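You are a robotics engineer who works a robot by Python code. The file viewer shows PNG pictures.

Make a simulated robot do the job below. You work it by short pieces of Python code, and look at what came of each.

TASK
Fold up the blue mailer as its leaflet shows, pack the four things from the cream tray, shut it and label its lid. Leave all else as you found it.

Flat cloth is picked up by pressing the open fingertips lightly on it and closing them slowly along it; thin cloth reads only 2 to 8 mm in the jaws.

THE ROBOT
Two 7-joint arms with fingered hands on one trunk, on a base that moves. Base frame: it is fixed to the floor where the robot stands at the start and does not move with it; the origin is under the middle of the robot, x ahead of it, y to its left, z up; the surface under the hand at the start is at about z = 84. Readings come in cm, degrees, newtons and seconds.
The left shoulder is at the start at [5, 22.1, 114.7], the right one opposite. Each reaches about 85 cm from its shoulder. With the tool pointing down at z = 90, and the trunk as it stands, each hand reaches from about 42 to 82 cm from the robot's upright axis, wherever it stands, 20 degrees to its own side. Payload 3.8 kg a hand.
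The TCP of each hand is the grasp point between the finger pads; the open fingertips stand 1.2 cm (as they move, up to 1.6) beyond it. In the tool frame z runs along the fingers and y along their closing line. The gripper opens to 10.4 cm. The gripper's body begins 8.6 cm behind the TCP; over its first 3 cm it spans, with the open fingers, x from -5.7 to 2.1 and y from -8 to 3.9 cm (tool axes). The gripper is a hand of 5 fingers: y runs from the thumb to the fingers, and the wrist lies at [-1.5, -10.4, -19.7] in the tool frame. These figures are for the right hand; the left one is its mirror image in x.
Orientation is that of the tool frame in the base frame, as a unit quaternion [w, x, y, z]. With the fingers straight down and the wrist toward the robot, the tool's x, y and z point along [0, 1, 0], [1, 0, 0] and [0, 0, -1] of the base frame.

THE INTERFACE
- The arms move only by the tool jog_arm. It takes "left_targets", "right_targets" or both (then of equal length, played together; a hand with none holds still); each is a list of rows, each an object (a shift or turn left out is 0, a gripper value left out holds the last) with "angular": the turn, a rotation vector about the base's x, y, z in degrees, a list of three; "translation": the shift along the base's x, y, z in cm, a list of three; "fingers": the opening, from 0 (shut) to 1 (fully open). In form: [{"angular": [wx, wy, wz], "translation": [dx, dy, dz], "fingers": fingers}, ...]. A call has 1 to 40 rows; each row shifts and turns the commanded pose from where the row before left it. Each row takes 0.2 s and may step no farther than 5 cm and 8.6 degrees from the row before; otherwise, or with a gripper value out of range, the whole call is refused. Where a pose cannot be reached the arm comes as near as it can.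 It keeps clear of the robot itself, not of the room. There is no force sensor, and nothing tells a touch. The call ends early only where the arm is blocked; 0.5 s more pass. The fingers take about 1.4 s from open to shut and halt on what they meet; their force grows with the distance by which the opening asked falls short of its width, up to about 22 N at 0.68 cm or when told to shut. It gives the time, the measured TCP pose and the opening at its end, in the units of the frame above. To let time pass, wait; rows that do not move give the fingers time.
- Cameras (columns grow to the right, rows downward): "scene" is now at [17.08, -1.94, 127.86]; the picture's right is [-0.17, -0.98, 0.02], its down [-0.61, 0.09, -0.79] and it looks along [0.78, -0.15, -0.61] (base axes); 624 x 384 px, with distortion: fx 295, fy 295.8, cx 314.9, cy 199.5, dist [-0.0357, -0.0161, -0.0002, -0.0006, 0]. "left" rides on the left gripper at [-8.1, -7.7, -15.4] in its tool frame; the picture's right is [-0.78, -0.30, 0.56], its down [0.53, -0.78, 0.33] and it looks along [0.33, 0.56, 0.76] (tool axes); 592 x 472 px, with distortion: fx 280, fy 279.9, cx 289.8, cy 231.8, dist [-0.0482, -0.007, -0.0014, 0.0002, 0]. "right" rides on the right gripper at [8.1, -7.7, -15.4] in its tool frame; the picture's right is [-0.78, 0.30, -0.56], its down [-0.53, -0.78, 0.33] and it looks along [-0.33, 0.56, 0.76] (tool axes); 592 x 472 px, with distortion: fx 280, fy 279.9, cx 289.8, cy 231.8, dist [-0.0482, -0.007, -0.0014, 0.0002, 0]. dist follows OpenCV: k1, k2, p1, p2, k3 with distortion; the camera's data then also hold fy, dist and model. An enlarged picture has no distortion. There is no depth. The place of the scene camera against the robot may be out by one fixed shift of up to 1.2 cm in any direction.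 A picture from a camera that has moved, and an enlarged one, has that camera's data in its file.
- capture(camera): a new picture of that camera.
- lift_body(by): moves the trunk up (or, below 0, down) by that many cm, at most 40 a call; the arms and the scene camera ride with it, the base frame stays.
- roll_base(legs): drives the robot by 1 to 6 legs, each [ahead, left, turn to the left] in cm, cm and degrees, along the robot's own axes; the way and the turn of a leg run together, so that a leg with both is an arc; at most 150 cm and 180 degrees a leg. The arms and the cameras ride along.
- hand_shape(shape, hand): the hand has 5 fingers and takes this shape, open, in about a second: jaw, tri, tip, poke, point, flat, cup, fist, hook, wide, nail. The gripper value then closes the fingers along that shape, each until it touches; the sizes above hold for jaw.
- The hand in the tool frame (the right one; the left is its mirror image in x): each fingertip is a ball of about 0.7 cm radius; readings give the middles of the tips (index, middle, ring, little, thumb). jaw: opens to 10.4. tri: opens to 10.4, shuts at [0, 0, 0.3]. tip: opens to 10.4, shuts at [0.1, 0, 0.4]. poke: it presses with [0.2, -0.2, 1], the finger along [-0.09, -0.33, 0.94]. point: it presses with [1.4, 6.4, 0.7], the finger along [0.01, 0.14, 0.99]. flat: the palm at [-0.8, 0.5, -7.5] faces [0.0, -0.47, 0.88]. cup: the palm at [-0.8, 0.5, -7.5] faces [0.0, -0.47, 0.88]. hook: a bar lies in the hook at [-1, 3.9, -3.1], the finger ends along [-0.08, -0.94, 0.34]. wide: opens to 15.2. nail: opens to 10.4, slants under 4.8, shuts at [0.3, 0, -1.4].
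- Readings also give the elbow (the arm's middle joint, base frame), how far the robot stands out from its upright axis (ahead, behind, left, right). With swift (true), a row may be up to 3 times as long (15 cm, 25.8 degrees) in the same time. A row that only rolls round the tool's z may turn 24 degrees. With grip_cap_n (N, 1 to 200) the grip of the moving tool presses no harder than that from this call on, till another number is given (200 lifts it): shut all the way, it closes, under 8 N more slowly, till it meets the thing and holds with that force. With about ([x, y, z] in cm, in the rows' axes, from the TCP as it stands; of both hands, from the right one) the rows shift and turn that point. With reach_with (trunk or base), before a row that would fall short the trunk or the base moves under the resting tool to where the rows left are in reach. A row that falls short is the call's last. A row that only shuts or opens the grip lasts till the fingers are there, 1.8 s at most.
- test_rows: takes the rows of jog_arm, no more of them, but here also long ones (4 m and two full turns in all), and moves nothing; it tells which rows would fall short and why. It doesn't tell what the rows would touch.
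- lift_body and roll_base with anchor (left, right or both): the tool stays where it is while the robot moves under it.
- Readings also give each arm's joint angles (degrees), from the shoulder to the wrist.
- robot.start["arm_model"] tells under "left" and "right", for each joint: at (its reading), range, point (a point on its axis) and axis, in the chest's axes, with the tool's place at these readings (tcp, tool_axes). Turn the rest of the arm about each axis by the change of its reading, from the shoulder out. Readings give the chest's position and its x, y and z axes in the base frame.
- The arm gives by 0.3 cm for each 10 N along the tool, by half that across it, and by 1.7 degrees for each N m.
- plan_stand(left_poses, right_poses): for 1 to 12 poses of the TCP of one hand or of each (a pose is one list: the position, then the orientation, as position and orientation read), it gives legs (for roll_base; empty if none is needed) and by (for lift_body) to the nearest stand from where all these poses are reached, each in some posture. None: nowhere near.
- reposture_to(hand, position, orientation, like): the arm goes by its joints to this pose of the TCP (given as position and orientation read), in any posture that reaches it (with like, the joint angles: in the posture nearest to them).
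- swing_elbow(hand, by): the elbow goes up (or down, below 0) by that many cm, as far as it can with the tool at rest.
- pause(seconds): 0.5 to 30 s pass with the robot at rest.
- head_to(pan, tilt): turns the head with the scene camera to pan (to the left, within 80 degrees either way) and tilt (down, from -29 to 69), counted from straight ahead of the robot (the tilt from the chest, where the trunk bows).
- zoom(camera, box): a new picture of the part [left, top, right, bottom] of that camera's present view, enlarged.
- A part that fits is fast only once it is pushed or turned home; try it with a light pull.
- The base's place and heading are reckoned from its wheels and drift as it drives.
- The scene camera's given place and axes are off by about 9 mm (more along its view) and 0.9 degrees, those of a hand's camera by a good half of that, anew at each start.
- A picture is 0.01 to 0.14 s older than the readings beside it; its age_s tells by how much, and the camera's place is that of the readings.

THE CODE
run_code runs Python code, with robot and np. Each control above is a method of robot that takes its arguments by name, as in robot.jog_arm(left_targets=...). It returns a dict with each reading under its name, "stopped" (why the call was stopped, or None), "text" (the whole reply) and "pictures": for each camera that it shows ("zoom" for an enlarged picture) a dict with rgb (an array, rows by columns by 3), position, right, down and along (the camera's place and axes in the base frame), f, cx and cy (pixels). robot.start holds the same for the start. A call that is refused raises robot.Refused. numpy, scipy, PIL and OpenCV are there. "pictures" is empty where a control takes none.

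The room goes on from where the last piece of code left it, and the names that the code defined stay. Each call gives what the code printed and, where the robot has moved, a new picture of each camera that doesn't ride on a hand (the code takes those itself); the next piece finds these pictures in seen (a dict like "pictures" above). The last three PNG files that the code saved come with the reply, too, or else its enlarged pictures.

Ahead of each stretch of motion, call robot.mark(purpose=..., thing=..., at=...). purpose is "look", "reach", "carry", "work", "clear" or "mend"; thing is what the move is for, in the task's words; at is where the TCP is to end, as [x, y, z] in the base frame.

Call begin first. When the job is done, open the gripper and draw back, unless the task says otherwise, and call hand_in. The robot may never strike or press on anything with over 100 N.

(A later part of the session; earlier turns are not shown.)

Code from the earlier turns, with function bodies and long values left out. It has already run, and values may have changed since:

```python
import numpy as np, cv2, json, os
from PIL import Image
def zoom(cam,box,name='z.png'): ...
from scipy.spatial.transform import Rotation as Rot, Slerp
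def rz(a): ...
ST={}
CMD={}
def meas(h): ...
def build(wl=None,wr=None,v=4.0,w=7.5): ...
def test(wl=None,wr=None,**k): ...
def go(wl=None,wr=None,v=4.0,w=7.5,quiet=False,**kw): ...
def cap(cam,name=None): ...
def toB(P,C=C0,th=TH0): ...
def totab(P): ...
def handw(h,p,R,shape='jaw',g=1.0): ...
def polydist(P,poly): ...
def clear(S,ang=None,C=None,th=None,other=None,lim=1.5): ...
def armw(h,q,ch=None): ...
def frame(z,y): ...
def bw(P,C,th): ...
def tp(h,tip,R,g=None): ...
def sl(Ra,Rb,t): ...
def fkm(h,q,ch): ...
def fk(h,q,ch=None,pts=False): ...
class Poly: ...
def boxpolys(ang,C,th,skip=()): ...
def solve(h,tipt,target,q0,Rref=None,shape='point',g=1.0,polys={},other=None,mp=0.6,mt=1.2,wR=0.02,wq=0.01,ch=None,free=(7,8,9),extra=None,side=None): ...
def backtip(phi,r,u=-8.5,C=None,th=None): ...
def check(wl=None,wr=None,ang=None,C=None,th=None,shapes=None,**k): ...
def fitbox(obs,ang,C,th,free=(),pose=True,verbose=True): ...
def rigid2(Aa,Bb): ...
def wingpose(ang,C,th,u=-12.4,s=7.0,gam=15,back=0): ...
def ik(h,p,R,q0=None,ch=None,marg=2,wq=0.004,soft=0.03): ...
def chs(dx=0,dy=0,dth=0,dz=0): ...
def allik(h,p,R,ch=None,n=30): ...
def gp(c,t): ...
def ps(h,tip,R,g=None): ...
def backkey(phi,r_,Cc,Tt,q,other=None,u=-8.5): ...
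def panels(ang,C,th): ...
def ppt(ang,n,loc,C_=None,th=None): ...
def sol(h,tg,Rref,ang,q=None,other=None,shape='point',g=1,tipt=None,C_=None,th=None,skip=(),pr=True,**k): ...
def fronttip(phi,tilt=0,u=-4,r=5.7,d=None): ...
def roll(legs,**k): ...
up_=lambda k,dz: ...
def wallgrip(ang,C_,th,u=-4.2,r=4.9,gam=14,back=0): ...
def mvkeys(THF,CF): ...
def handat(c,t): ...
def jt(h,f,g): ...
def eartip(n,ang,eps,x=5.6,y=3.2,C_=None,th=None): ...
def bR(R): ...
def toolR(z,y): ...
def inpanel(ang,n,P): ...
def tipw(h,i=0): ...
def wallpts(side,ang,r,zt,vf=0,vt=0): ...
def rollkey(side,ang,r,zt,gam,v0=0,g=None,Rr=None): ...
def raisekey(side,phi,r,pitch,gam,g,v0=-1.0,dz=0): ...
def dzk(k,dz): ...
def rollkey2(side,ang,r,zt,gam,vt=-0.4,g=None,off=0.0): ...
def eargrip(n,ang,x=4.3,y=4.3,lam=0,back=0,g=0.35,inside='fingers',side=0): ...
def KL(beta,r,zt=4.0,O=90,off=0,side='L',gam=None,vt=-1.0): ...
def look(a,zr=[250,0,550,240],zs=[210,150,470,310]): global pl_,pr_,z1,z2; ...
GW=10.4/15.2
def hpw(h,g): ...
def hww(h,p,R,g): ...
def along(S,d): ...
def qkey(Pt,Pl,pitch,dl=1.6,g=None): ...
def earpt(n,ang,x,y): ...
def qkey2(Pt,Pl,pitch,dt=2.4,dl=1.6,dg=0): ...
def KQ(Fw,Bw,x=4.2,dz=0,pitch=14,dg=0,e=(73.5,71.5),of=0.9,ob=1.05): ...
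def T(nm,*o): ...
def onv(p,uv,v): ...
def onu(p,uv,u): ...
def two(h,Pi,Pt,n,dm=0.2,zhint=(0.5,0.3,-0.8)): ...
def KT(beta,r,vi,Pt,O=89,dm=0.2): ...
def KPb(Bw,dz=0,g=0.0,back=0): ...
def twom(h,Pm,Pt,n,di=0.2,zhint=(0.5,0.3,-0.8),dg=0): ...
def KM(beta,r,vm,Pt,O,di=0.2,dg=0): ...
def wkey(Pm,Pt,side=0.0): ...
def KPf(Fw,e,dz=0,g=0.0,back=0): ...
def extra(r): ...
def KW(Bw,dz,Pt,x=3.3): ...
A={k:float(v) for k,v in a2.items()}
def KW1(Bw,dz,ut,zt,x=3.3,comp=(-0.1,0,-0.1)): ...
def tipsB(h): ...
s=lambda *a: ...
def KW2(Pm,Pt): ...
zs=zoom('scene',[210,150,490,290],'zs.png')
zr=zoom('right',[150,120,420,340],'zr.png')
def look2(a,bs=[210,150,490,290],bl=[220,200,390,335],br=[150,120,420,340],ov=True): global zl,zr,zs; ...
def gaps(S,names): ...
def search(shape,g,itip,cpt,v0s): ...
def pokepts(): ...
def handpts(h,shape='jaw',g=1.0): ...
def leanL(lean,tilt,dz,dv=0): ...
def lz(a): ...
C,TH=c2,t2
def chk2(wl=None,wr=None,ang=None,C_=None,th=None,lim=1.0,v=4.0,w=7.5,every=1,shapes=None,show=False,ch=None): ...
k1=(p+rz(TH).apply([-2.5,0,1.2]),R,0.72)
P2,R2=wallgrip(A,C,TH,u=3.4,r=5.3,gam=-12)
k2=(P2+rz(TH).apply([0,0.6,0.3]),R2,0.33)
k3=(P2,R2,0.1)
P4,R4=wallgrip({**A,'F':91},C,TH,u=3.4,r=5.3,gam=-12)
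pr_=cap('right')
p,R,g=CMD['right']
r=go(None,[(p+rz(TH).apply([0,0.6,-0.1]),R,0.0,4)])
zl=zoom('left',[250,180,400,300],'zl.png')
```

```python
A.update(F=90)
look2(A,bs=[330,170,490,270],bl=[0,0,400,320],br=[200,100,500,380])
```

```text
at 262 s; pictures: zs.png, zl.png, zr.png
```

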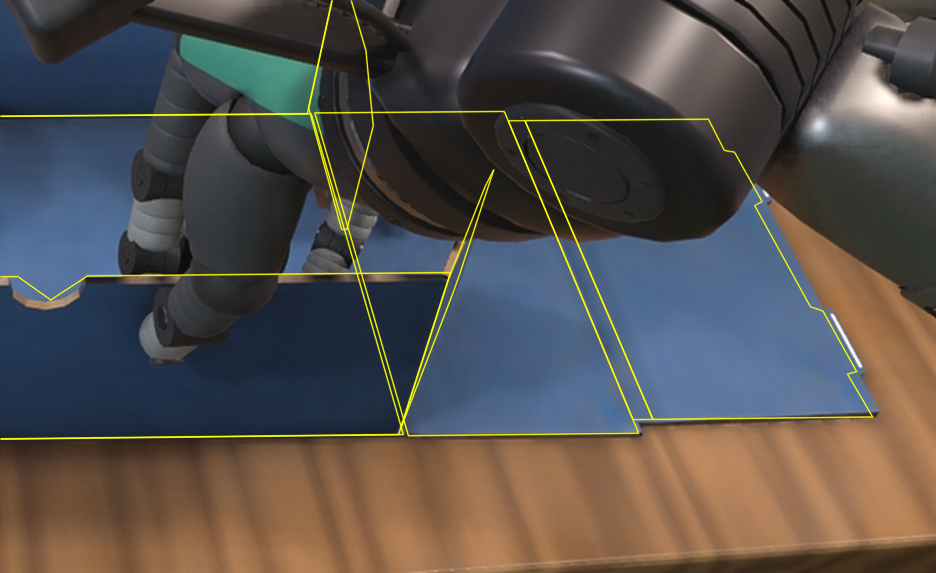

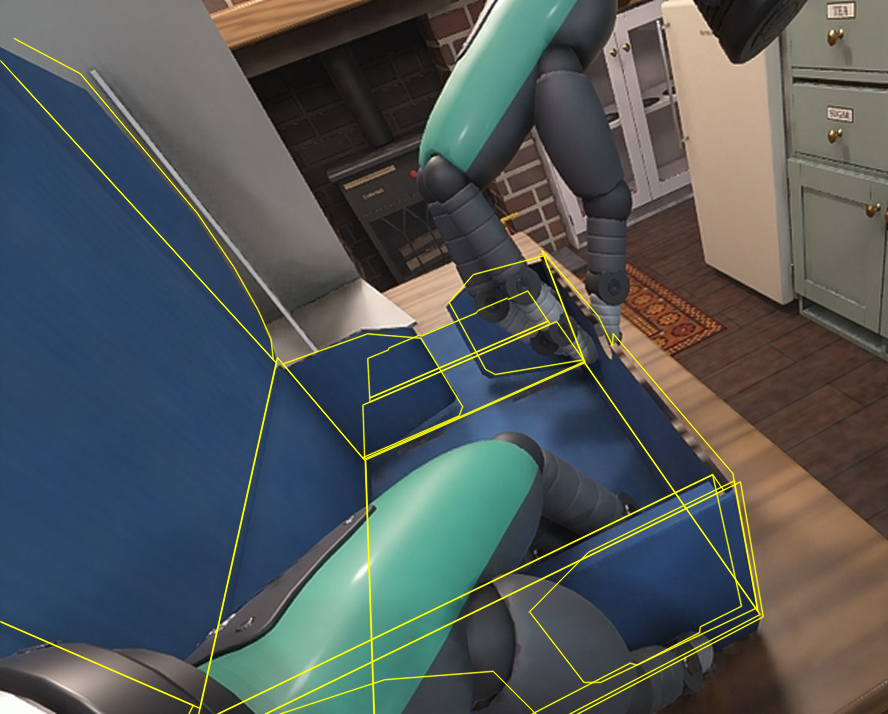

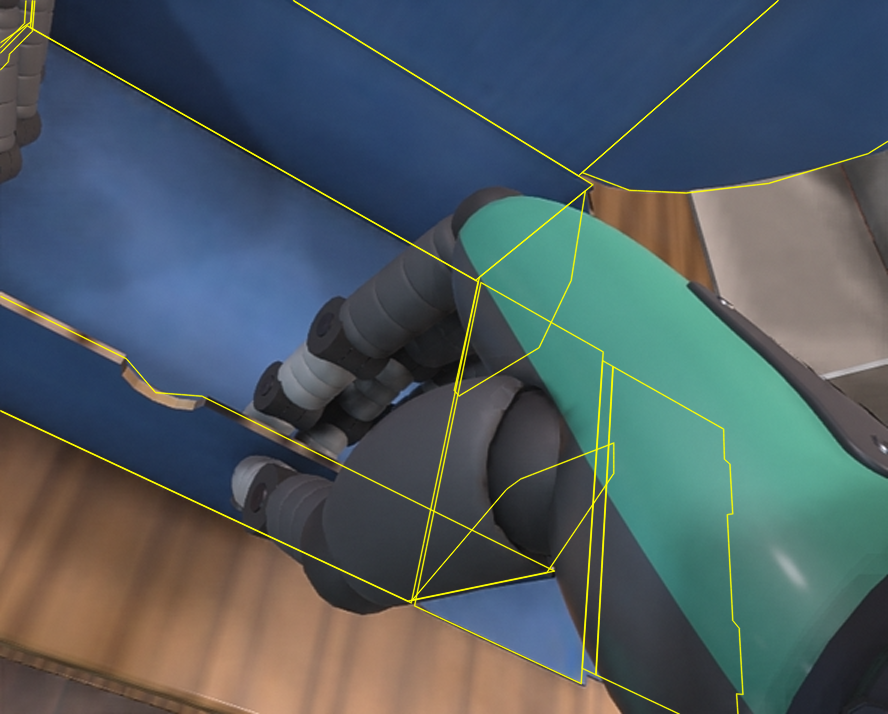

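```python
def KR(O,beta,rO,rI,gam,vt=-5.8,vi=None,dn=0.0,C_=None,th=None,sS=0.5,dg=0):
    C_=C if C_ is None else C_;th=TH if th is None else th;vi=vt-0.6*np.cos(np.radians(gam)) if vi is None else vi
    a={'OR':O,'SR':beta*sS,'IR':beta*(1-sS)}
    Pt=toB(ppt(a,'OR',[-vt,rO,-0.95-dn],C_,th),C_,th)[0];Pi=toB(ppt(a,'IR',[-vi,rI,-0.95-dn],C_,th),C_,th)[0]
    D=np.linalg.norm(Pi-Pt);g=float(np.clip((np.sqrt(D*D-0.37)-1.5)/10.3,0,1));t_,i_=jt('right','t',g),jt('right','i',g)
    E=(Pi-Pt)/D;e2=np.array([E[0],0,E[2]]);e2/=np.linalg.norm(e2);z0=np.array([-e2[2],0,e2[0]])
    zh=z0*np.cos(np.radians(gam))+np.array([0,1,0])*np.sin(np.radians(gam))
    Rb,_=Rot.align_vectors([E,zh],[(i_-t_)/np.linalg.norm(i_-t_),[0,0,1]],weights=[np.inf,1])
    return (bw(Pt-Rb.apply(t_),C_,th),rz(th)*Rb,(g+dg)*GW),a
SEQ=[(0,0,4.2,4.8,80,-6.4,0.6),(0,0,4.2,4.8,80,-6.4,0),(25,0,4.2,4.8,74,-6.3,0),(50,0,4.2,4.8,66,-6.2,0),(72,0,4.2,4.8,58,-6.1,0),(90,0,4.2,4.8,52,-6.0,0),
     (90,30,4.2,4.8,44,-5.8,0),(90,60,4.2,4.8,35,-5.6,0),(90,90,4.2,4.8,24,-5.3,0),(90,120,4.2,4.8,12,-5.1,0),(90,150,3.8,4.8,2,-5.0,0),(90,170,3.2,4.8,-3,-5.0,0)]
Lp=bw([-11.5,-4.5,0],C,TH)
def posefor(th,dx,dy=0): return Lp+[dx,dy,0]-rz(th).apply([-11.5,-4.5,0]),th
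for th_,dx in[(-102,0),(-94,-4),(-86,-8)]:
    c_,_=posefor(th_,dx);print('---',th_,c_,[round(float(totab(bw([u,-7.85,0],c_,th_))[0]),1) if np.ndim(totab(bw([u,-7.85,0],c_,th_)))==1 else totab(bw([u,-7.85,0],c_,th_))[0][0].round(1) for u in(-11.8,11.8,16,24)])
    q=None
    for O,b,rO,rI,gam,vt,dn in SEQ[::-1]:
        k,a=KR(O,b,rO,rI,gam,vt,dn=dn,C_=c_,th=th_);q,e1,e2=ik('right',k[0],k[1],q)
        W=np.vstack([hww('right',*k),armw('right',q)])
        print(O,b,k[0].round(1),round(k[2],2),q.round(0),round(e1,1),clear(W,{**A,**a,'eFR':90},c_,th_,lim=0.9))
```

```text
--- -102 [43.36  0.9  84.25] [np.float64(6.8), np.float64(-1.1), np.float64(-2.5), np.float64(-5.1)]
90 170 [36.2 -8.8 87.6] 0.12 [ 47.  40. -38. 105.  78. -84. -33.] 0.0 eFR:0.3(thumb9) OR:-0.0(thumb9) SR:0.8(thumb4) IR:-0.0(mid9)
90 150 [36.3 -8.2 88.4] 0.22 [ 42.  43. -34. 110.  79. -77. -36.] 0.0 eFR:0.3(thumb9) OR:-0.0(thumb9) SR:0.7(thumb4) IR:-0.0(idx9)
90 120 [36.3 -7.6 89.8] 0.33 [ 25.  47. -21. 118.  83. -60. -48.] 0.0 F:0.9(idx6) eFR:0.3(thumb9) OR:-0.0(thumb9) IR:-0.0(idx9)
90 90 [36.  -7.6 91.1] 0.41 [  2.  37.  -5. 122.  92. -45. -70.] 0.0 eFR:0.3(thumb9) OR:-0.0(thumb9) IR:-0.0(idx9)
90 60 [35.5 -8.3 92.2] 0.47 [-10.  17.   4. 122. 107. -45. -98.] 0.0 eFR:0.3(thumb9) OR:-0.0(thumb9) IR:-0.0(idx9)
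90 30 [35.  -9.4 92.8] 0.49 [ -14.   -2.    9.  117.  121.  -52. -117.] 0.0 eFR:0.3(thumb9) OR:-0.0(thumb9) IR:-0.0(idx9)
90 0 [ 34.5 -10.7  92.8] 0.47 [ -15.  -14.   10.  110.  137.  -57. -130.] 0.0 eFR:0.3(thumb9) OR:-0.0(thumb9) IR:-0.0(idx9)
72 0 [ 33.9 -13.2  91.9] 0.47 [ -15.  -20.   10.  103.  153.  -62. -135.] 0.0 OR:-0.0(thumb9) IR:-0.0(idx9)
50 0 [ 33.2 -15.7  89.9] 0.47 [ -15.  -21.   12.   99.  162.  -61. -128.] 0.6 OR:-0.0(thumb9) IR:-0.0(idx9)
25 0 [ 32.7 -17.4  86.6] 0.47 [ -19.  -21.   14.  103.  162.  -48. -106.] 1.8 table:0.9(thumb9) OR:-0.0(thumb9) IR:-0.0(idx9)
0 0 [ 32.6 -17.6  83. ] 0.47 [-28. -21.   9. 114. 162. -19. -79.] 2.7 table:0.4(thumb9) OR:-0.0(thumb7) IR:-0.0(idx9)
0 0 [ 32.6 -17.6  82.4] 0.47 [-27. -21.  10. 113. 162. -20. -79.] 2.7 table:0.4(thumb9) OR:0.6(thumb7) IR:0.6(idx9)
--- -94 [41.04  1.3  84.25] [np.float64(2.6), np.float64(-2.0), np.float64(-2.9), np.float64(-4.5)]
90 170 [35.3 -9.3 87.6] 0.12 [ 47.  40. -36. 104.  81. -88. -41.] 0.0 eFR:0.3(thumb9) OR:-0.0(thumb9) SR:0.8(thumb4) IR:-0.0(mid9)
90 150 [35.3 -8.7 88.4] 0.22 [ 42.  42. -32. 108.  82. -82. -45.] 0.0 eFR:0.3(thumb9) OR:-0.0(thumb9) SR:0.7(thumb4) IR:-0.0(idx9)
90 120 [35.2 -8.1 89.8] 0.33 [ 24.  44. -18. 115.  89. -68. -57.] 0.0 F:0.9(idx6) eFR:0.3(thumb9) OR:-0.0(thumb9) IR:-0.0(idx9)
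90 90 [34.9 -8.2 91.1] 0.41 [  4.  34.  -1. 118.  98. -58. -77.] 0.0 eFR:0.3(thumb9) OR:-0.0(thumb9) IR:-0.0(idx9)
90 60 [34.5 -8.9 92.2] 0.47 [ -7.  17.   7. 118. 110. -56. -97.] 0.0 eFR:0.3(thumb9) OR:-0.0(thumb9) IR:-0.0(idx9)
90 30 [ 34.2 -10.1  92.8] 0.49 [ -11.    1.   12.  114.  122.  -59. -111.] 0.0 eFR:0.3(thumb9) OR:-0.0(thumb9) IR:-0.0(idx9)
90 0 [ 33.9 -11.4  92.8] 0.47 [ -13.  -11.   13.  108.  135.  -62. -120.] 0.0 eFR:0.3(thumb9) OR:-0.0(thumb9) IR:-0.0(idx9)
72 0 [ 33.6 -13.9  91.9] 0.47 [ -14.  -16.   13.  103.  150.  -63. -124.] 0.0 OR:-0.0(thumb9) IR:-0.0(idx9)
50 0 [ 33.3 -16.5  89.9] 0.47 [ -15.  -21.   12.  100.  162.  -60. -122.] 0.3 OR:-0.0(thumb9) IR:-0.0(idx9)
25 0 [ 33.1 -18.3  86.6] 0.47 [ -19.  -21.   14.  104.  162.  -45. -102.] 1.4 OR:-0.0(thumb9) IR:-0.0(idx9)
0 0 [ 32.9 -18.5  83. ] 0.47 [-27. -21.  10. 114. 162. -19. -78.] 2.1 table:0.8(thumb9) OR:-0.0(thumb7) IR:-0.0(idx9)
0 0 [ 32.9 -18.5  82.4] 0.47 [-26. -21.  10. 112. 162. -20. -78.] 2.1 table:0.8(thumb9) OR:0.6(thumb7) IR:0.6(idx9)
--- -86 [38.64  1.92 84.25] [np.float64(-1.4), np.float64(-2.8), np.float64(-3.1), np.float64(-3.6)]
90 170 [34.4 -9.4 87.6] 0.12 [ 47.  38. -36. 103.  83. -92. -48.] 0.0 eFR:0.3(thumb9) OR:-0.0(thumb9) SR:0.8(thumb4) IR:-0.0(mid9)
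90 150 [34.4 -8.7 88.4] 0.22 [ 42.  40. -31. 107.  85. -87. -52.] 0.0 eFR:0.3(thumb9) OR:-0.0(thumb9) SR:0.7(thumb4) IR:-0.0(idx9)
90 120 [34.2 -8.2 89.8] 0.33 [ 26.  41. -17. 112.  93. -75. -64.] 0.0 F:0.9(idx6) eFR:0.3(thumb9) OR:-0.0(thumb9) IR:-0.0(idx9)
90 90 [33.9 -8.3 91.1] 0.41 [  8.  32.  -1. 114. 103. -67. -82.] 0.0 eFR:0.3(thumb9) OR:-0.0(thumb9) IR:-0.0(idx9)
90 60 [33.6 -9.1 92.2] 0.47 [ -3.  18.   8. 113. 113. -65. -97.] 0.0 eFR:0.3(thumb9) OR:-0.0(thumb9) IR:-0.0(idx9)
90 30 [ 33.5 -10.3  92.8] 0.49 [  -7.    5.   13.  110.  124.  -66. -107.] 0.0 eFR:0.3(thumb9) OR:-0.0(thumb9) IR:-0.0(idx9)
90 0 [ 33.3 -11.7  92.8] 0.47 [ -10.   -7.   15.  106.  133.  -67. -112.] 0.0 eFR:0.3(thumb9) OR:-0.0(thumb9) IR:-0.0(idx9)
72 0 [ 33.4 -14.2  91.9] 0.47 [ -12.  -14.   15.  101.  146.  -66. -115.] 0.0 OR:-0.0(thumb9) IR:-0.0(idx9)
50 0 [ 33.5 -16.8  89.9] 0.47 [ -15.  -21.   13.  100.  161.  -60. -116.] 0.0 OR:-0.0(thumb9) IR:-0.0(idx9)
25 0 [ 33.5 -18.6  86.6] 0.47 [-19. -21.  14. 104. 162. -44. -98.] 0.9 OR:-0.0(thumb9) IR:-0.0(idx9)
0 0 [ 33.4 -18.8  83. ] 0.47 [-26. -21.  10. 113. 162. -19. -77.] 1.5 OR:-0.0(thumb7) IR:-0.0(idx9)
0 0 [ 33.4 -18.8  82.4] 0.47 [-26. -21.  10. 112. 162. -20. -77.] 1.5 OR:0.6(thumb7) IR:0.6(idx9)
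at 262 s; pictures: none, as the robot has not moved
```

```python
def KI(phi,Rb,g,rI=4.8,vi=-6.3,dn=0,C_=None,th=None):
    C_=C if C_ is None else C_;th=TH if th is None else th
    a={'OR':phi,'SR':0,'IR':0};Pi=ppt(a,'IR',[-vi,rI,-0.95-dn],C_,th);R=rz(th)*Rb
    return (Pi-R.apply(jt('right','i',g/GW)),R,g),a
def rightseq(c_,th_,gam0=56,O0=72):
    k72,_=KR(O0,0,4.2,4.6,gam0,-5.8,C_=c_,th=th_);Rb=rz(-th_)*k72[1]
    ks=[KI(ph,Rb,k72[2],rI,vi,dn,c_,th_) for ph,rI,vi,dn in[(0,3.6,-9.5,0.8),(0,3.6,-6.1,0.7),(12,3.7,-6.1,0),(28,3.9,-6.1,0),(44,4.2,-6.1,0),(58,4.4,-6.1,0)]]
    ks+=[KR(O,b,rO,rI,gam,vt,C_=c_,th=th_) for O,b,rO,rI,gam,vt in[(O0,0,4.2,4.6,gam0,-5.8),(90,5,4.2,4.6,gam0-8,-5.6),(90,30,4.2,4.6,40,-5.4),(90,60,4.2,4.6,31,-5.2),(90,90,4.2,4.6,21,-5.0),(90,120,4.2,4.7,10,-4.8),(90,150,3.8,4.8,2,-4.7),(90,170,3.2,4.8,-3,-4.7)]]
    return ks
for th_,dx in[(-100,0),(-96,-2)]:
    c_,_=posefor(th_,dx);print('---',th_,c_)
    q=None
    for k,a in rightseq(c_,th_)[::-1]:
        q,e1,e2=ik('right',k[0],k[1],q)
        W=np.vstack([hww('right',*k),armw('right',q)])
        print(a['OR'],2*a['SR'],k[0].round(1),round(k[2],2),q.round(0),round(e1,1),clear(W,{**A,**a,'eFR':90},c_,th_,lim=1.0))
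```

```text
--- -100 [43.79  0.98 84.25]
90 170.0 [37.3 -9.1 87.6] 0.12 [ 49.  39. -37. 101.  78. -86. -37.] 0.0 eFR:0.3(thumb9) OR:-0.0(thumb9) SR:0.8(thumb4) IR:-0.0(mid9)
90 150.0 [37.4 -8.4 88.4] 0.22 [ 44.  41. -34. 106.  79. -79. -40.] 0.0 eFR:0.3(thumb9) OR:-0.0(thumb9) SR:0.7(thumb4) IR:-0.0(idx9)
90 120.0 [37.3 -7.8 89.8] 0.32 [ 27.  43. -20. 113.  86. -64. -52.] 0.0 eFR:0.3(thumb9) OR:-0.0(thumb9) IR:-0.0(idx9)
90 90.0 [37.  -8.  91.1] 0.4 [  7.  34.  -4. 117.  96. -53. -72.] 0.0 eFR:0.3(thumb9) OR:-0.0(thumb9) IR:-0.0(idx9)
90 60.0 [36.7 -8.6 92.1] 0.46 [ -4.  18.   5. 116. 108. -52. -94.] 0.0 eFR:0.3(thumb9) OR:-0.0(thumb9) IR:-0.0(idx9)
90 30.0 [36.2 -9.7 92.7] 0.48 [  -8.    1.   10.  112.  121.  -56. -111.] 0.0 eFR:0.3(thumb9) OR:-0.0(thumb9) IR:-0.0(idx9)
90 5.0 [ 35.8 -10.8  92.7] 0.47 [ -11.  -11.   12.  108.  132.  -59. -122.] 0.0 eFR:0.3(thumb9) OR:-0.0(thumb9) IR:-0.0(idx9)
72 0.0 [ 35.1 -13.4  91.8] 0.46 [ -11.  -19.   13.  100.  150.  -63. -130.] 0.0 OR:-0.0(thumb9) IR:-0.0(idx9)
58 0 [ 34.7 -16.   90.1] 0.46 [ -11.  -15.   15.   97.  153.  -65. -129.] 0.0 IR:-0.0(idx9)
44 0 [ 34.3 -18.   87.9] 0.46 [  -9.  -14.   18.   92.  154.  -69. -128.] 0.0 table:-0.3(thumb9) IR:-0.0(idx9)
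28 0 [ 34.1 -19.5  84.9] 0.46 [  -6.  -12.   22.   84.  154.  -75. -128.] 0.0 table:0.2(thumb9) IR:-0.0(idx9)
12 0 [ 33.9 -20.2  81.6] 0.46 [  -2.  -11.   25.   74.  153.  -81. -128.] 0.0 table:0.4(thumb9) IR:-0.0(idx9)
0 0 [ 34.  -20.2  78.4] 0.46 [   2.  -10.   27.   63.  152.  -87. -130.] 0.0 table:0.8(ring9) IR:0.7(idx9)
0 0 [ 30.6 -19.6  78.3] 0.46 [  -3.  -12.   27.   68.  152.  -89. -129.] 0.0 
--- -96 [42.62  1.17 84.25]
90 170.0 [36.8 -9.3 87.6] 0.12 [ 49.  38. -37. 101.  80. -88. -41.] 0.0 eFR:0.3(thumb9) OR:-0.0(thumb9) SR:0.8(thumb4) IR:-0.0(mid9)
90 150.0 [36.9 -8.6 88.4] 0.22 [ 44.  40. -33. 105.  81. -82. -44.] 0.0 eFR:0.3(thumb9) OR:-0.0(thumb9) SR:0.7(thumb4) IR:-0.0(idx9)
90 120.0 [36.8 -8.1 89.8] 0.32 [ 28.  42. -19. 111.  89. -68. -56.] 0.0 eFR:0.3(thumb9) OR:-0.0(thumb9) IR:-0.0(idx9)
90 90.0 [36.5 -8.2 91.1] 0.4 [  8.  33.  -3. 115.  99. -59. -75.] 0.0 eFR:0.3(thumb9) OR:-0.0(thumb9) IR:-0.0(idx9)
90 60.0 [36.2 -8.9 92.1] 0.46 [ -2.  18.   6. 114. 110. -57. -94.] 0.0 eFR:0.3(thumb9) OR:-0.0(thumb9) IR:-0.0(idx9)
90 30.0 [ 35.8 -10.   92.7] 0.48 [  -7.    3.   11.  110.  121.  -60. -109.] 0.0 eFR:0.3(thumb9) OR:-0.0(thumb9) IR:-0.0(idx9)
90 5.0 [ 35.5 -11.1  92.7] 0.47 [  -9.   -9.   14.  106.  131.  -62. -118.] 0.0 eFR:0.3(thumb9) OR:-0.0(thumb9) IR:-0.0(idx9)
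72 0.0 [ 35.  -13.8  91.8] 0.46 [ -11.  -17.   14.  100.  149.  -64. -125.] 0.0 OR:-0.0(thumb9) IR:-0.0(idx9)
58 0 [ 34.7 -16.4  90.1] 0.46 [ -10.  -13.   16.   96.  152.  -66. -124.] 0.0 IR:-0.0(idx9)
44 0 [ 34.5 -18.4  87.9] 0.46 [  -8.  -12.   19.   91.  153.  -70. -123.] 0.0 table:-0.3(thumb9) IR:-0.0(idx9)
28 0 [ 34.4 -20.   84.9] 0.46 [  -4.  -10.   22.   82.  153.  -76. -123.] 0.0 table:0.0(thumb9) IR:-0.0(idx9)
12 0 [ 34.3 -20.7  81.6] 0.46 [  -1.   -9.   25.   72.  152.  -82. -124.] 0.0 table:0.2(thumb9) IR:-0.0(idx9)
0 0 [ 34.3 -20.6  78.4] 0.46 [   4.   -8.   27.   61.  151.  -88. -126.] 0.0 table:0.2(ring9) IR:0.7(idx9)
0 0 [ 30.9 -20.3  78.3] 0.46 [  -2.  -10.   28.   67.  151.  -90. -125.] 0.0
at 262 s; pictures: none, as the robot has not moved
```

```python
cT,tT=posefor(-100,-1.5)
pl,Rl=meas('left');pr,Rr=meas('right')
kl0=(pl+[-0.08,0.12,-0.3],lz(1)*Rl,0.0);kr0=(pr+[0.2,0.12,-0.25],CMD['right'][1],0.0)
def mv(k,f):
    c_=C+(cT-C)*f;t_=TH+(tT-TH)*f;D=rz(t_-TH);return (c_+D.apply(k[0]-C),D*k[1],k[2])
wl=[(*kl0,3)]+[(*mv(kl0,f),2) for f in(0.2,0.5,0.8,1)];wr=[(*kr0,3)]+[(*mv(kr0,f),2) for f in(0.2,0.5,0.8,1)]
test(wl,wr);print(wl[-1][0],wr[-1][0])
q,e1,e2=ik('left',*wl[-1][:2]);print(q,e1)
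```

```text
11 rows: every row is in reach
left fingertips at the last pose, as now bent (base frame): [[38.9, 12.4, 85.9], [40.4, 11.9, 85.2], [42.0, 11.6, 84.8], [43.8, 10.9, 85.2], [40.0, 14.2, 85.6]]
right fingertips at the last pose, as now bent (base frame): [[34.9, -0.6, 89.8], [34.7, -2.3, 89.4], [34.5, -4.0, 89.6], [34.1, -5.7, 90.4], [33.5, -1.0, 90.0]]
[39.82 13.27 85.74] [34.37 -1.1  89.86]
[ 86.39  19.2  -94.68  41.1  136.23 -98.13 -82.14] 0.0021345543366197983
at 262 s; pictures: scene
```

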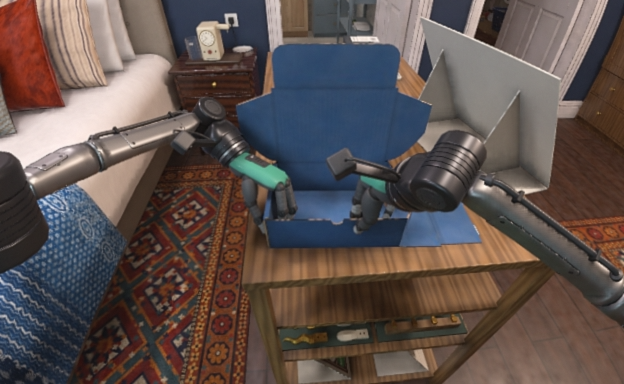

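```python
robot.mark(purpose='carry',thing='blue mailer: right end flap out over the table edge',at=list(map(float,wr[-1][0])))
r=go(wl,wr,grip_cap_n=22)
C,TH=cT,tT
print(tipsB('left'));print(tipsB('right'))
look2(A,bs=[210,150,510,330],bl=[100,100,420,340],br=[0,50,480,430])
```

```text
left [40.18 13.1  86.17] err [ 0.36 -0.17  0.43] rot err [-0.3 -1.7 -0.5] w 0.62 J [86.8, 20.9, -92.9, 44.9, 134.4, -96.7, -81.2] elb [23.17, 32.76, 108.97]
right [34.38 -1.16 90.07] err [ 0.01 -0.06  0.21] rot err [-0.1 -0.   0.2] w 0.01 J [48.5, 33.7, -53.4, 129.0, 23.9, -98.3, 77.7] elb [13.14, -33.29, 96.26]
t 264.6 chest [-8.79, 3.0, 115.34] base [-10.08, 3.19, 0.2] stopped None
[[-10.66  -4.89   1.92]
 [-10.62  -3.54   1.36]
 [-10.5   -1.79   1.04]
 [-10.07   0.01   1.4 ]
 [-12.45  -4.45   1.75]]
[[ 3.05 -6.89  5.51]
 [ 4.5  -6.85  5.19]
 [ 6.22 -6.8   5.26]
 [ 7.88 -6.89  6.12]
 [ 3.49 -8.08  5.75]]
at 265 s; pictures: scene, zs.png, zl.png, zr.png
```

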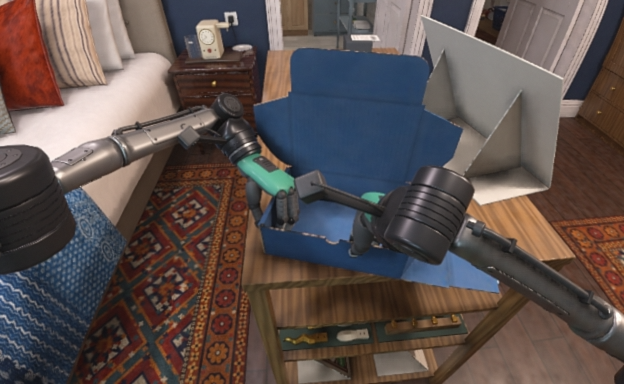

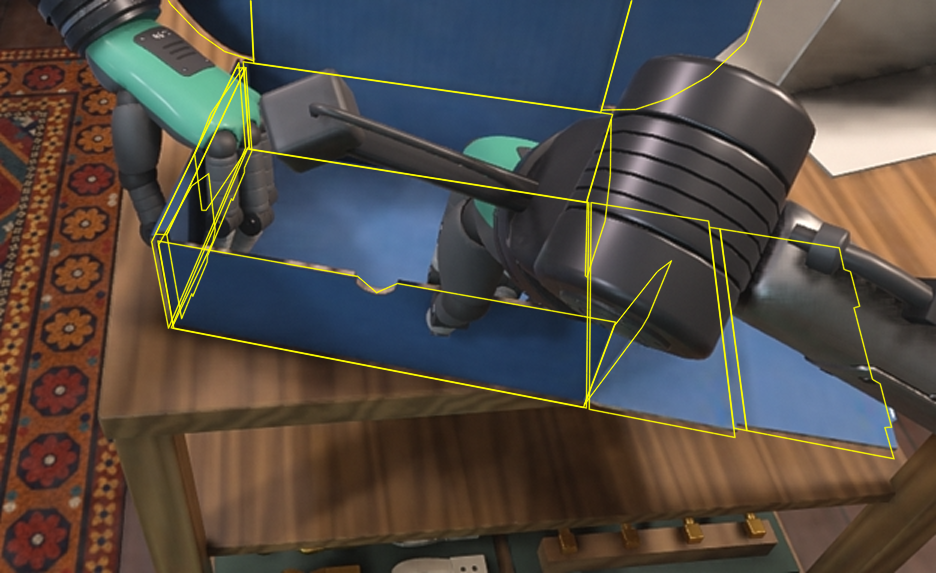

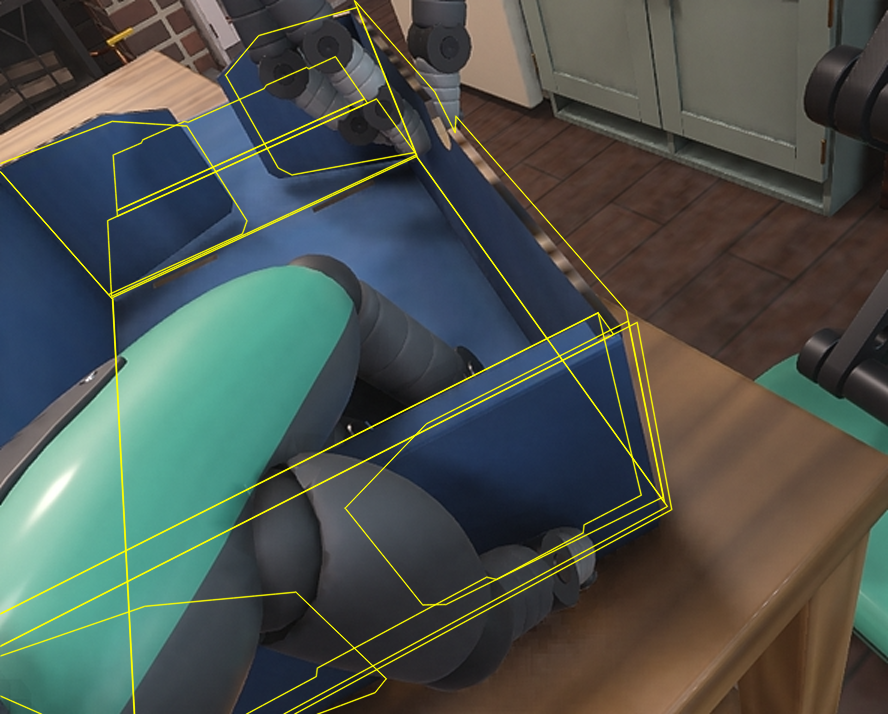

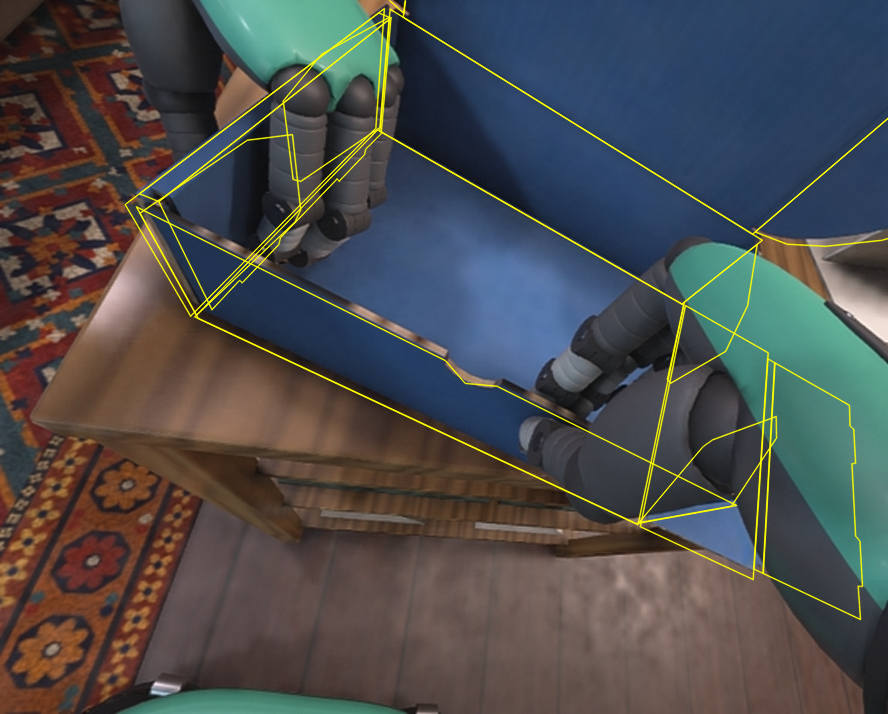

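```python
a2,c2,t2=fitbox([('scene',zs,[('F',0,s(586,403)),('F',1,s(173,329)),('F',2,s(160,240)),('IR',2,s(895,449))]),
 ('right',zr,[('L',1,s(757,229)),('bot',3,s(383,130)),('F',1,s(199,316)),('OR',2,s(754,567))]),
 ('left',zl,[('eBR',4,s(114,115)),('eBR',2,s(231,210)),('eFR',3,s(219,75)),('bot',1,s(416,157)),('bot',2,s(113,294))])],{**A},C,TH,free=['F','B','eBR','eFR'])
A.update(a2);C,TH=c2,t2
Rb0=rz(-TH)*CMD['right'][1]
def KS(ut,vt,vi,z):
    g=(vi-vt-1.5)/10.3;return (bw(np.array([ut,vt,z])-Rb0.apply(jt('right','t',g)),C,TH),rz(TH)*Rb0,g*GW)
ke=[KS(3.6,-9.4,-6.0,6.2),KS(6.5,-8.6,-4.2,9.0),KS(13,-4.5,1.5,9.3),KS(15.6,-3.2,3.2,7.5),KS(15.2,-3.2,3.2,5.7),KS(12.3,-3.2,3.2,5.6),KS(10.0,-3.6,3.5,5.6),KS(8.5,-4.55,4.15,5.6)]
chk2(None,ke[:5],lim=0.8)
def earang(k):
    S=hww('right',*k);o=[]
    for n in('eFR','eBR'):
        for e in range(180,50,-1):
            pp_,FR_=panels({**A,n:e},C,TH)
            if (polydist(S[:,:3],pp_[n]-FR_[n][0].apply([0,0,0.13]))-S[:,3]-0.13).min()<0: o.append(e);break
        else: o.append(None)
    return o
for k in ke[4:]: print(earang(k))
```

```text
C [42.45  0.89 84.25] th -99.6 {'B': np.float64(92.9), 'L': -2.0, 'F': np.float64(89.7), 'eBR': np.float64(73.9), 'eFR': np.float64(61.5), 'eBL': 81.2, 'eFL': 92.3, 'OL': np.float64(89.7), 'SL': 80, 'IL': 100} res [-0.   0.   0.2 -0.1 -0.   0.  -0.1  0.2 -0.3  0.4 -0.4 -0.1  0.2  0.1  0.   0.5 -0.2 -0.   0.1 -0.   0.   0.  -0.3  0.  -0.3  0.3]
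0 right [34.3 -1.5 90.7]  F:0.6(thumb9)
1 right [34.7 -3.  92.1]  F:0.2(thumb9)
2 right [35.1 -4.5 93.5]  F:0.8(thumb9)
7 right [ 39.9 -14.2  90.1] [ 41.  52. -37. 124.  38. -82.  64.] eFR:0.1(thumb9)
[60, 64]
[91, 99]
[123, 130]
[144, 148]
at 265 s; pictures: none, as the robot has not moved
```

```python
ke=[KS(3.6,-9.4,-6.0,6.2),KS(5.0,-9.2,-4.6,9.0),KS(9,-7,-1.6,9.6),KS(13.2,-4.3,1.8,9.3),KS(15.7,-3.2,3.2,7.6),KS(15.2,-3.2,3.2,5.7),KS(12.3,-3.2,3.2,5.6),KS(10.0,-3.7,3.4,5.6),KS(8.45,-4.7,4.1,5.6),KS(8.45,-4.7,4.1,5.6),KS(10.5,-3.4,3.2,5.8),KS(15.5,-3.2,3.0,7.0)]
print(earang(ke[8]))
RS=rightseq(C,TH)
kpre=RS[0][0];print(kpre[0],toB(kpre[0],C,TH))
def mid(k1,k2,f,P):
    return (bw(P,C,TH),Rot.from_rotvec((k2[1]*k1[1].inv()).as_rotvec()*f)*k1[1],k1[2]+(k2[2]-k1[2])*f)
print(np.degrees((kpre[1]*ke[-1][1].inv()).magnitude()),toB(ke[-1][0],C,TH))
kt=[mid(ke[-1],kpre,0.25,[19.5,-4,8.5]),mid(ke[-1],kpre,0.6,[22,-10,6]),mid(ke[-1],kpre,0.9,[22.5,-12,-1.5]),kpre]
sv=CMD['right'];CMD['right']=list(ke[-2])
chk2(None,[ke[-1]]+kt,ang={**A,'eFR':85,'eBR':85},lim=1.5,show=True)
CMD['right']=sv
test(None,ke+kt)
```

```text
[146, 148]
[ 29.42 -19.77  78.34] [[22.54 -9.41 -5.91]]
99.4485684305182 [[15.58 -0.07  7.19]]
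0 right [ 40.2 -12.   90.8] [ 46.  49. -41. 124.  37. -84.  66.] eFR:0.1(thumb9) eBR:-0.4(idx9)
1 right [ 39.8 -14.5  91.4] [ 44.  54. -38. 125.  41. -82.  65.] 
2 right [ 38.7 -15.3  91.8] [ 37.  61. -35. 131.  37. -75.  69.] 
3 right [ 37.5 -16.1  92.1] [ 30.  68. -32. 137.  31. -66.  75.] 
4 right [ 36.4 -16.9  92.4] [ 22.  78. -30. 142.  22. -57.  86.] 
5 right [ 35.3 -17.7  92.8] [ 21.  87. -34. 142.  10. -46. 100.] IK1.1/2.3 
6 right [ 34.  -18.   92.2] [ 21.  92. -45. 142. -20. -41. 125.] IK1.7/3.8 
7 right [ 32.7 -18.3  91.8] [ 19.  93. -54. 142. -46. -49. 141.] IK1.5/4.1 
8 right [ 31.5 -18.6  91.2] [ 16.  92. -60. 142. -60. -57. 147.] IK0.8/2.6 
9 right [ 30.2 -18.8  90.8] [ 13.  91. -63. 142. -69. -65. 150.] 
10 right [ 28.9 -19.1  90.2] [ 10.  87. -66. 138. -81. -71. 154.] 
11 right [ 28.4 -19.2  88.4] [  9.  80. -68. 129. -92. -76. 158.] 
12 right [ 27.9 -19.2  86.5] [   9.   72.  -70.  119. -101.  -82.  162.] 
13 right [ 27.4 -19.3  84.6] [  10.   65.  -72.  108. -108.  -89.  167.] 
14 right [ 26.9 -19.3  82.8] [  16.   58.  -78.   97. -112.  -98.  170.] 
15 right [ 28.1 -19.5  80.5] [  38.   51. -107.   86. -101. -113.  170.] IK0.2/1.1 IR:0.9(ring9)
16 right [ 29.4 -19.8  78.3] [  33.   46.  -99.   77. -103. -113.  170.] IK0.8/5.6 
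30 rows: right hand would fall short: row 19, 20, 21, 22, 23, 24 (row 19: joint 4 at its end (1 is at the shoulder); short by 0.6 cm and 2.0 degrees; another posture of the arm reaches the last pose; with reach_with the robot looks for a place from which the rows are in reach)
right fingertips at the last pose, as now bent (base frame): [[29.6, -19.6, 79.2], [30.3, -20.9, 78.8], [30.6, -22.5, 78.2], [30.2, -24.2, 77.4], [29.6, -19.6, 77.9]]
at 265 s; pictures: scene
```

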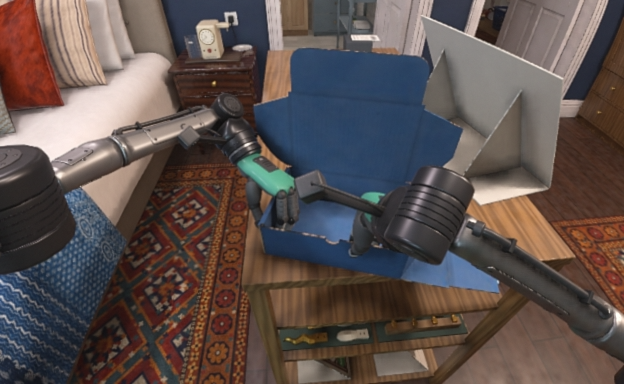

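```python
q0=np.array([44,54,-38,125,41,-82,65.]);q1,e1,e2=ik('right',kpre[0],kpre[1],[-3,-12,27,68,152,-89,-129]);print(q1,e1)
Rprev=ke[-1][1];tot=0
for f in np.linspace(0.1,1,10):
    p_,R_=fk('right',q0+(q1-q0)*f);d=np.degrees((R_*Rprev.inv()).magnitude());tot+=d;Rprev=R_
    Rb_=rz(-TH)*R_;print(round(f,1),toB(p_,C,TH).round(1),'y',Rb_.apply([0,1,0]).round(2),'z',Rb_.apply([0,0,1]).round(2),round(tot))
```

```text
[  -5.18  -12.61   27.75   70.11  152.26  -89.35 -128.07] 0.00037184677511842187
0.1 [[13.2 -2.4  5.1]] y [-0.26  0.95 -0.16] z [-0.21 -0.22 -0.95] 18
0.2 [[11.1 -4.8  3.9]] y [-0.53  0.82 -0.2 ] z [-0.24 -0.37 -0.9 ] 36
0.3 [[ 9.3 -6.8  3.6]] y [-0.75  0.66 -0.09] z [-0.3  -0.46 -0.83] 54
0.4 [[ 8.  -8.2  3.7]] y [-0.85  0.51  0.14] z [-0.43 -0.5  -0.75] 73
0.5 [[ 7.4 -8.9  4.1]] y [-0.8   0.4   0.45] z [-0.6  -0.48 -0.63] 93
0.6 [[ 7.7 -8.8  4.3]] y [-0.59  0.35  0.73] z [-0.8  -0.39 -0.46] 113
0.7 [[ 9.2 -8.1  4. ]] y [-0.27  0.31  0.91] z [-0.96 -0.19 -0.22] 135
0.8 [[12.2 -7.3  2.4]] y [0.05 0.23 0.97] z [-0.99  0.12  0.02] 158
0.9 [[16.8 -7.3 -0.8]] y [0.28 0.11 0.95] z [-0.85  0.49  0.19] 183
1.0 [[22.5 -9.4 -5.9]] y [ 0.37 -0.01  0.93] z [-0.52  0.83  0.22] 211
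at 265 s; pictures: none, as the robot has not moved
```

```python
def slp(R1,R2,f): return Rot.from_rotvec((R2*R1.inv()).as_rotvec()*f)*R1
Rv=KR(90,105,4.2,4.6,15,-5)[0][1];Rm=slp(ke[-1][1],kpre[1],0.45)
for f in(0.3,0.5,0.7):
    V=slp(Rm,Rv,f);gm=kpre[2]
    kt=[(bw([20,-1.5,8.5],C,TH),slp(ke[-1][1],V,0.5),0.35),(bw([23,-4.5,8],C,TH),V,0.38),(bw([23.5,-10.5,3],C,TH),slp(V,kpre[1],0.55),0.43),kpre]
    print('f',f,np.degrees((V*ke[-1][1].inv()).magnitude()),np.degrees((V*kpre[1].inv()).magnitude()))
    sv=CMD['right'];CMD['right']=list(ke[-2])
    chk2(None,[ke[-1]]+kt,ang={**A,'eFR':85,'eBR':85},lim=1.5,every=3,show=True,w=8.4)
    CMD['right']=sv
    test(None,ke+kt,w=8.4)
```

```text
f 0.3 51.702622283569795 57.641284778789746
0 right [ 40.2 -12.   90.8] [ 46.  49. -41. 124.  37. -84.  66.] eFR:0.1(thumb9) eBR:-0.4(idx9)
3 right [ 38.7 -16.5  92.1] [ 34.  70. -34. 133.  38. -61.  67.] 
6 right [ 36.8 -19.2  92.6] [ 33.  95. -49. 138.   0. -28. 101.] 
9 right [ 34.2 -21.   92.2] [ 27. 102. -60. 134. -79. -33. 164.] 
12 right [ 29.7 -20.7  88.5] [  16.   86.  -70.  123. -101.  -69.  167.] 
15 right [ 28.8 -20.2  82.8] [  32.   62.  -96.   96. -107.  -99.  170.] IR:1.1(ring9)
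17 right [ 29.4 -19.8  78.3] [  33.   46.  -99.   77. -103. -113.  170.] IK0.8/5.6 
31 rows: right hand would fall short: row 31 (row 31: joint 6, 7 at its end (1 is at the shoulder); short by 1.8 cm and 5.0 degrees; another posture of the arm reaches the last pose; with reach_with the robot looks for a place from which the rows are in reach)
right fingertips at the last pose, as now bent (base frame): [[29.6, -19.6, 79.2], [30.3, -20.9, 78.9], [30.6, -22.5, 78.3], [30.2, -24.2, 77.5], [29.6, -19.6, 77.9]]
f 0.5 60.842357165929 64.10253786966366
0 right [ 40.2 -12.   90.8] [ 46.  49. -41. 124.  37. -84.  66.] eFR:0.1(thumb9) eBR:-0.4(idx9)
3 right [ 38.7 -16.5  92.1] [ 35.  71. -35. 132.  41. -58.  62.] 
6 right [ 36.8 -19.2  92.6] [ 38.  95. -52. 135.   9. -17.  86.] 
9 right [ 34.2 -21.   92.2] [ 51. 100. -78. 128.  60.  22.  15.] 
12 right [ 30.6 -20.7  89.2] [ 41.  92. -90. 123.  71.  57.  -7.] 
15 right [ 28.5 -20.3  85. ] [ 31.  72. -92. 106.  69.  87. -11.] 
18 right [ 29.4 -19.8  78.3] [ 23.  43. -83.  70.  69. 110.   0.] 
32 rows: right hand would fall short: row 23, 32 (row 23: joint 7 at its end (1 is at the shoulder); short by 1.2 cm and 8.0 degrees; another posture of the arm reaches the last pose; with reach_with the robot looks for a place from which the rows are in reach)
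right fingertips at the last pose, as now bent (base frame): [[29.6, -19.6, 79.2], [30.3, -20.9, 78.9], [30.6, -22.5, 78.3], [30.2, -24.2, 77.5], [29.6, -19.6, 77.9]]
f 0.7 72.07529542494675 73.12730382683787
0 right [ 40.2 -12.   90.8] [ 46.  49. -41. 124.  37. -84.  66.] eFR:0.1(thumb9) eBR:-0.4(idx9)
3 right [ 38.9 -16.1  92. ] [ 36.  68. -35. 130.  44. -62.  58.] 
6 right [ 37.6 -18.6  92.8] [ 31.  90. -39. 132.  45. -23.  50.] 
9 right [ 35.6 -20.1  92.4] [ 27. 100. -46. 127.  37.   9.  44.] 
12 right [ 33.  -20.9  91.2] [ 27.  99. -58. 122.  46.  35.  20.] 
15 right [ 29.4 -20.6  88.2] [ 17.  88. -67. 117.  61.  65.  -4.] 
18 right [ 28.8 -20.2  82.8] [ 12.  62. -68.  94.  59.  88.  -5.] IR:1.4(lit9)
20 right [ 29.4 -19.8  78.3] [ 13.  41. -66.  70.  58. 103.   4.] 
34 rows: every row is in reach
right fingertips at the last pose, as now bent (base frame): [[29.6, -19.6, 79.2], [30.3, -21.0, 78.8], [30.6, -22.6, 78.2], [30.2, -24.2, 77.4], [29.6, -19.7, 77.9]]
at 265 s; pictures: scene
```

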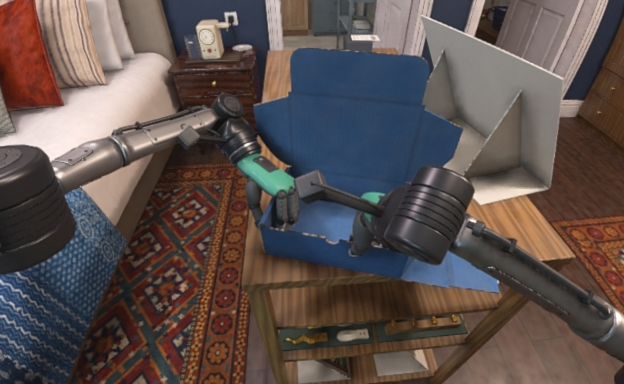

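```python
def testlong(h,ks,pr=True):
    rows=[];cur=CMD[h]
    for k in ks:
        rows.append(dict(translation=[float(a) for a in k[0]-cur[0]],angular=[float(a) for a in (k[1]*cur[1].inv()).as_rotvec(degrees=True)],fingers=float(np.clip(k[2] if k[2] is not None else 1,0,1))));cur=k
    r=robot.test_rows(**{h+'_targets':rows});t=r['text'].split('\n')[0]
    if pr: print(len(rows),t[:260])
    return t
for gam0 in(56,45,36):
    RS=rightseq(C,TH,gam0=gam0);kpre=RS[0][0];Rm=slp(ke[-1][1],kpre[1],0.45)
    for f in(0.7,1.0):
        V=slp(Rm,Rv,f)
        kt=[(bw([20,-1.5,8.5],C,TH),slp(ke[-1][1],V,0.5),0.35),(bw([23,-4.5,8],C,TH),V,0.38),(bw([23.5,-10.5,3],C,TH),slp(V,kpre[1],0.55),0.43)]
        print(gam0,f,end=' ');testlong('right',ke+kt+[k for k,a in RS])
```

```text
56 0.7 29 every row is in reach
56 1.0 29 right hand would fall short: row 15, 16, 17, 18, 19, 20, 21, 22, 23, 24, 25, 26, 27 (row 15: joint 3, 5 at its end (1 is at the shoulder); short by 6.5 cm and 42.0 degrees; another posture of the arm reaches the last pose; with reach_with the robot looks for a
45 0.7 29 every row is in reach
45 1.0 29 right hand would fall short: row 15, 16, 17, 18, 19, 20, 21, 22, 23, 24, 25, 26 (row 15: joint 5 at its end (1 is at the shoulder); short by 7.7 cm and 46.0 degrees; another posture of the arm reaches the last pose; with reach_with the robot looks for a place 
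36 0.7 29 every row is in reach
36 1.0 29 every row is in reach
at 265 s; pictures: scene
```

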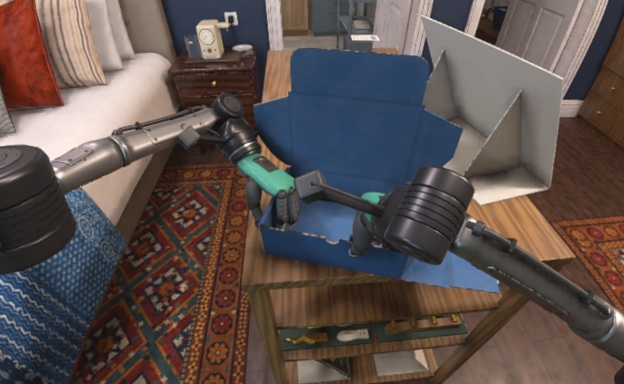

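```python
def rightseq(c_,th_,gam0=48,O0=72):
    k72,_=KR(O0,0,4.2,4.6,gam0,-6.0,vi=-6.2,C_=c_,th=th_);Rb=rz(-th_)*k72[1]
    ks=[KI(ph,Rb,k72[2],rI,vi,dn,c_,th_) for ph,rI,vi,dn in[(0,3.8,-11.0,1.0),(0,3.8,-6.2,0.8),(12,3.8,-6.2,0),(28,3.9,-6.2,0),(44,4.2,-6.2,0),(58,4.4,-6.2,0)]]
    ks+=[(k72,_)]+[KR(O,b,rO,rI,gam,vt,C_=c_,th=th_) for O,b,rO,rI,gam,vt in[(90,5,4.2,4.6,gam0-6,-5.6),(90,30,4.2,4.6,36,-5.4),(90,60,4.2,4.6,28,-5.2),(90,90,4.2,4.6,20,-5.0),(90,120,4.2,4.7,10,-4.8),(90,150,3.8,4.8,2,-4.7),(90,170,3.2,4.8,-3,-4.7)]]
    return ks
RS=rightseq(C,TH);kpre=RS[0][0];Rm=slp(ke[-1][1],kpre[1],0.45);V=slp(Rm,Rv,0.7)
kt=[(bw([20,-1.5,8.5],C,TH),slp(ke[-1][1],V,0.5),0.35),(bw([23,-5,8],C,TH),V,0.38),(bw([23.5,-11.5,3],C,TH),slp(V,kpre[1],0.55),0.43),kpre]
testlong('right',ke+kt+[k for k,a in RS[1:]])
sv=CMD['right'];CMD['right']=list(ke[-2])
chk2(None,[ke[-1]]+kt,ang={**A,'eFR':85,'eBR':85},lim=2,w=8.4)
CMD['right']=sv
q=[13,41,-66,70,58,103,4]
for k,a in RS:
    q,e1,e2=ik('right',k[0],k[1],q);W=np.vstack([hww('right',*k),armw('right',q)])
    print(a['OR'],2*a['SR'],k[0].round(1),round(k[2],2),q.round(0),round(e1,1),clear(W,{**A,**a,'eFR':90},C,TH,lim=1.2))
test(None,ke+kt,w=8.4)
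```

```text
29 every row is in reach
0 right [ 40.2 -12.   90.8]  eFR:0.1(thumb9) eBR:-0.4(idx9)
18 right [ 27.5 -20.   82.7]  IR:1.6(lit9)
19 right [ 27.7 -19.9  80.4]  IR:0.7(ring9)
20 right [ 27.9 -19.7  78.1] [ 12.  41. -65.  67.  53. 104.  11.] 
0 0 [ 27.9 -19.7  78.1] 0.46 [ 13.  42. -66.  67.  53. 105.  11.] 0.0 
0 0 [ 32.6 -20.5  78.3] 0.46 [ 18.  39. -64.  61.  54. 102.  16.] 0.0 IR:0.8(idx9)
12 0 [ 32.6 -20.5  81.6] 0.46 [ 17.  45. -64.  72.  55.  98.  11.] 0.0 IR:-0.0(idx9)
28 0 [ 32.8 -19.7  84.9] 0.46 [ 16.  50. -63.  82.  56.  94.   7.] 0.0 IR:-0.0(idx9)
44 0 [ 33.  -18.2  87.9] 0.46 [ 16.  53. -62.  91.  58.  91.   3.] 0.0 table:1.2(thumb9) IR:-0.0(idx9)
58 0 [ 33.4 -16.1  90.1] 0.46 [ 16.  53. -62.  96.  58.  87.  -1.] 0.0 IR:-0.0(idx9)
72 0.0 [ 33.8 -13.6  91.8] 0.46 [ 17.  52. -61. 100.  59.  84.  -5.] 0.0 OR:-0.0(thumb9) IR:-0.0(idx9)
90 5.0 [ 34.6 -10.9  92.7] 0.47 [ 22.  62. -62. 108.  53.  67. -10.] 0.0 eFR:0.3(thumb9) OR:-0.0(thumb9) IR:-0.0(idx9)
90 30.0 [35.  -9.9 92.7] 0.48 [ 27.  70. -62. 113.  48.  53.  -6.] 0.0 eFR:0.3(thumb9) OR:-0.0(thumb9) IR:-0.0(idx9)
90 60.0 [35.4 -8.8 92.1] 0.46 [ 38.  76. -65. 117.  35.  34.  10.] 0.0 eFR:0.3(thumb9) OR:-0.0(thumb9) IR:-0.0(idx9)
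90 90.0 [35.8 -8.1 91.1] 0.4 [ 66.  77. -84. 119.  -1.  20.  52.] 0.0 eFR:0.3(thumb9) OR:-0.0(thumb9) IR:-0.0(idx9)
90 120.0 [36.  -8.  89.8] 0.32 [ 102.   69. -112.  116.  -47.   26.  109.] 0.0 eFR:0.3(thumb9) OR:-0.0(thumb9) SR:1.1(thumb5) IR:-0.0(idx9)
90 150.0 [36.1 -8.5 88.4] 0.22 [ 114.   56. -121.  110.  -59.   38.  132.] 0.0 eFR:0.3(thumb9) OR:-0.0(thumb9) SR:0.7(thumb4) IR:-0.0(idx9)
90 170.0 [36.  -9.2 87.6] 0.12 [ 115.   51. -122.  105.  -58.   44.  136.] 0.0 eFR:0.3(thumb9) OR:-0.0(thumb9) SR:0.8(thumb4) IR:-0.0(mid9)
34 rows: every row is in reach
right fingertips at the last pose, as now bent (base frame): [[28.0, -19.6, 79.0], [28.8, -20.8, 78.6], [29.4, -22.4, 78.1], [29.2, -24.1, 77.3], [28.0, -19.6, 77.7]]
at 265 s; pictures: scene
```

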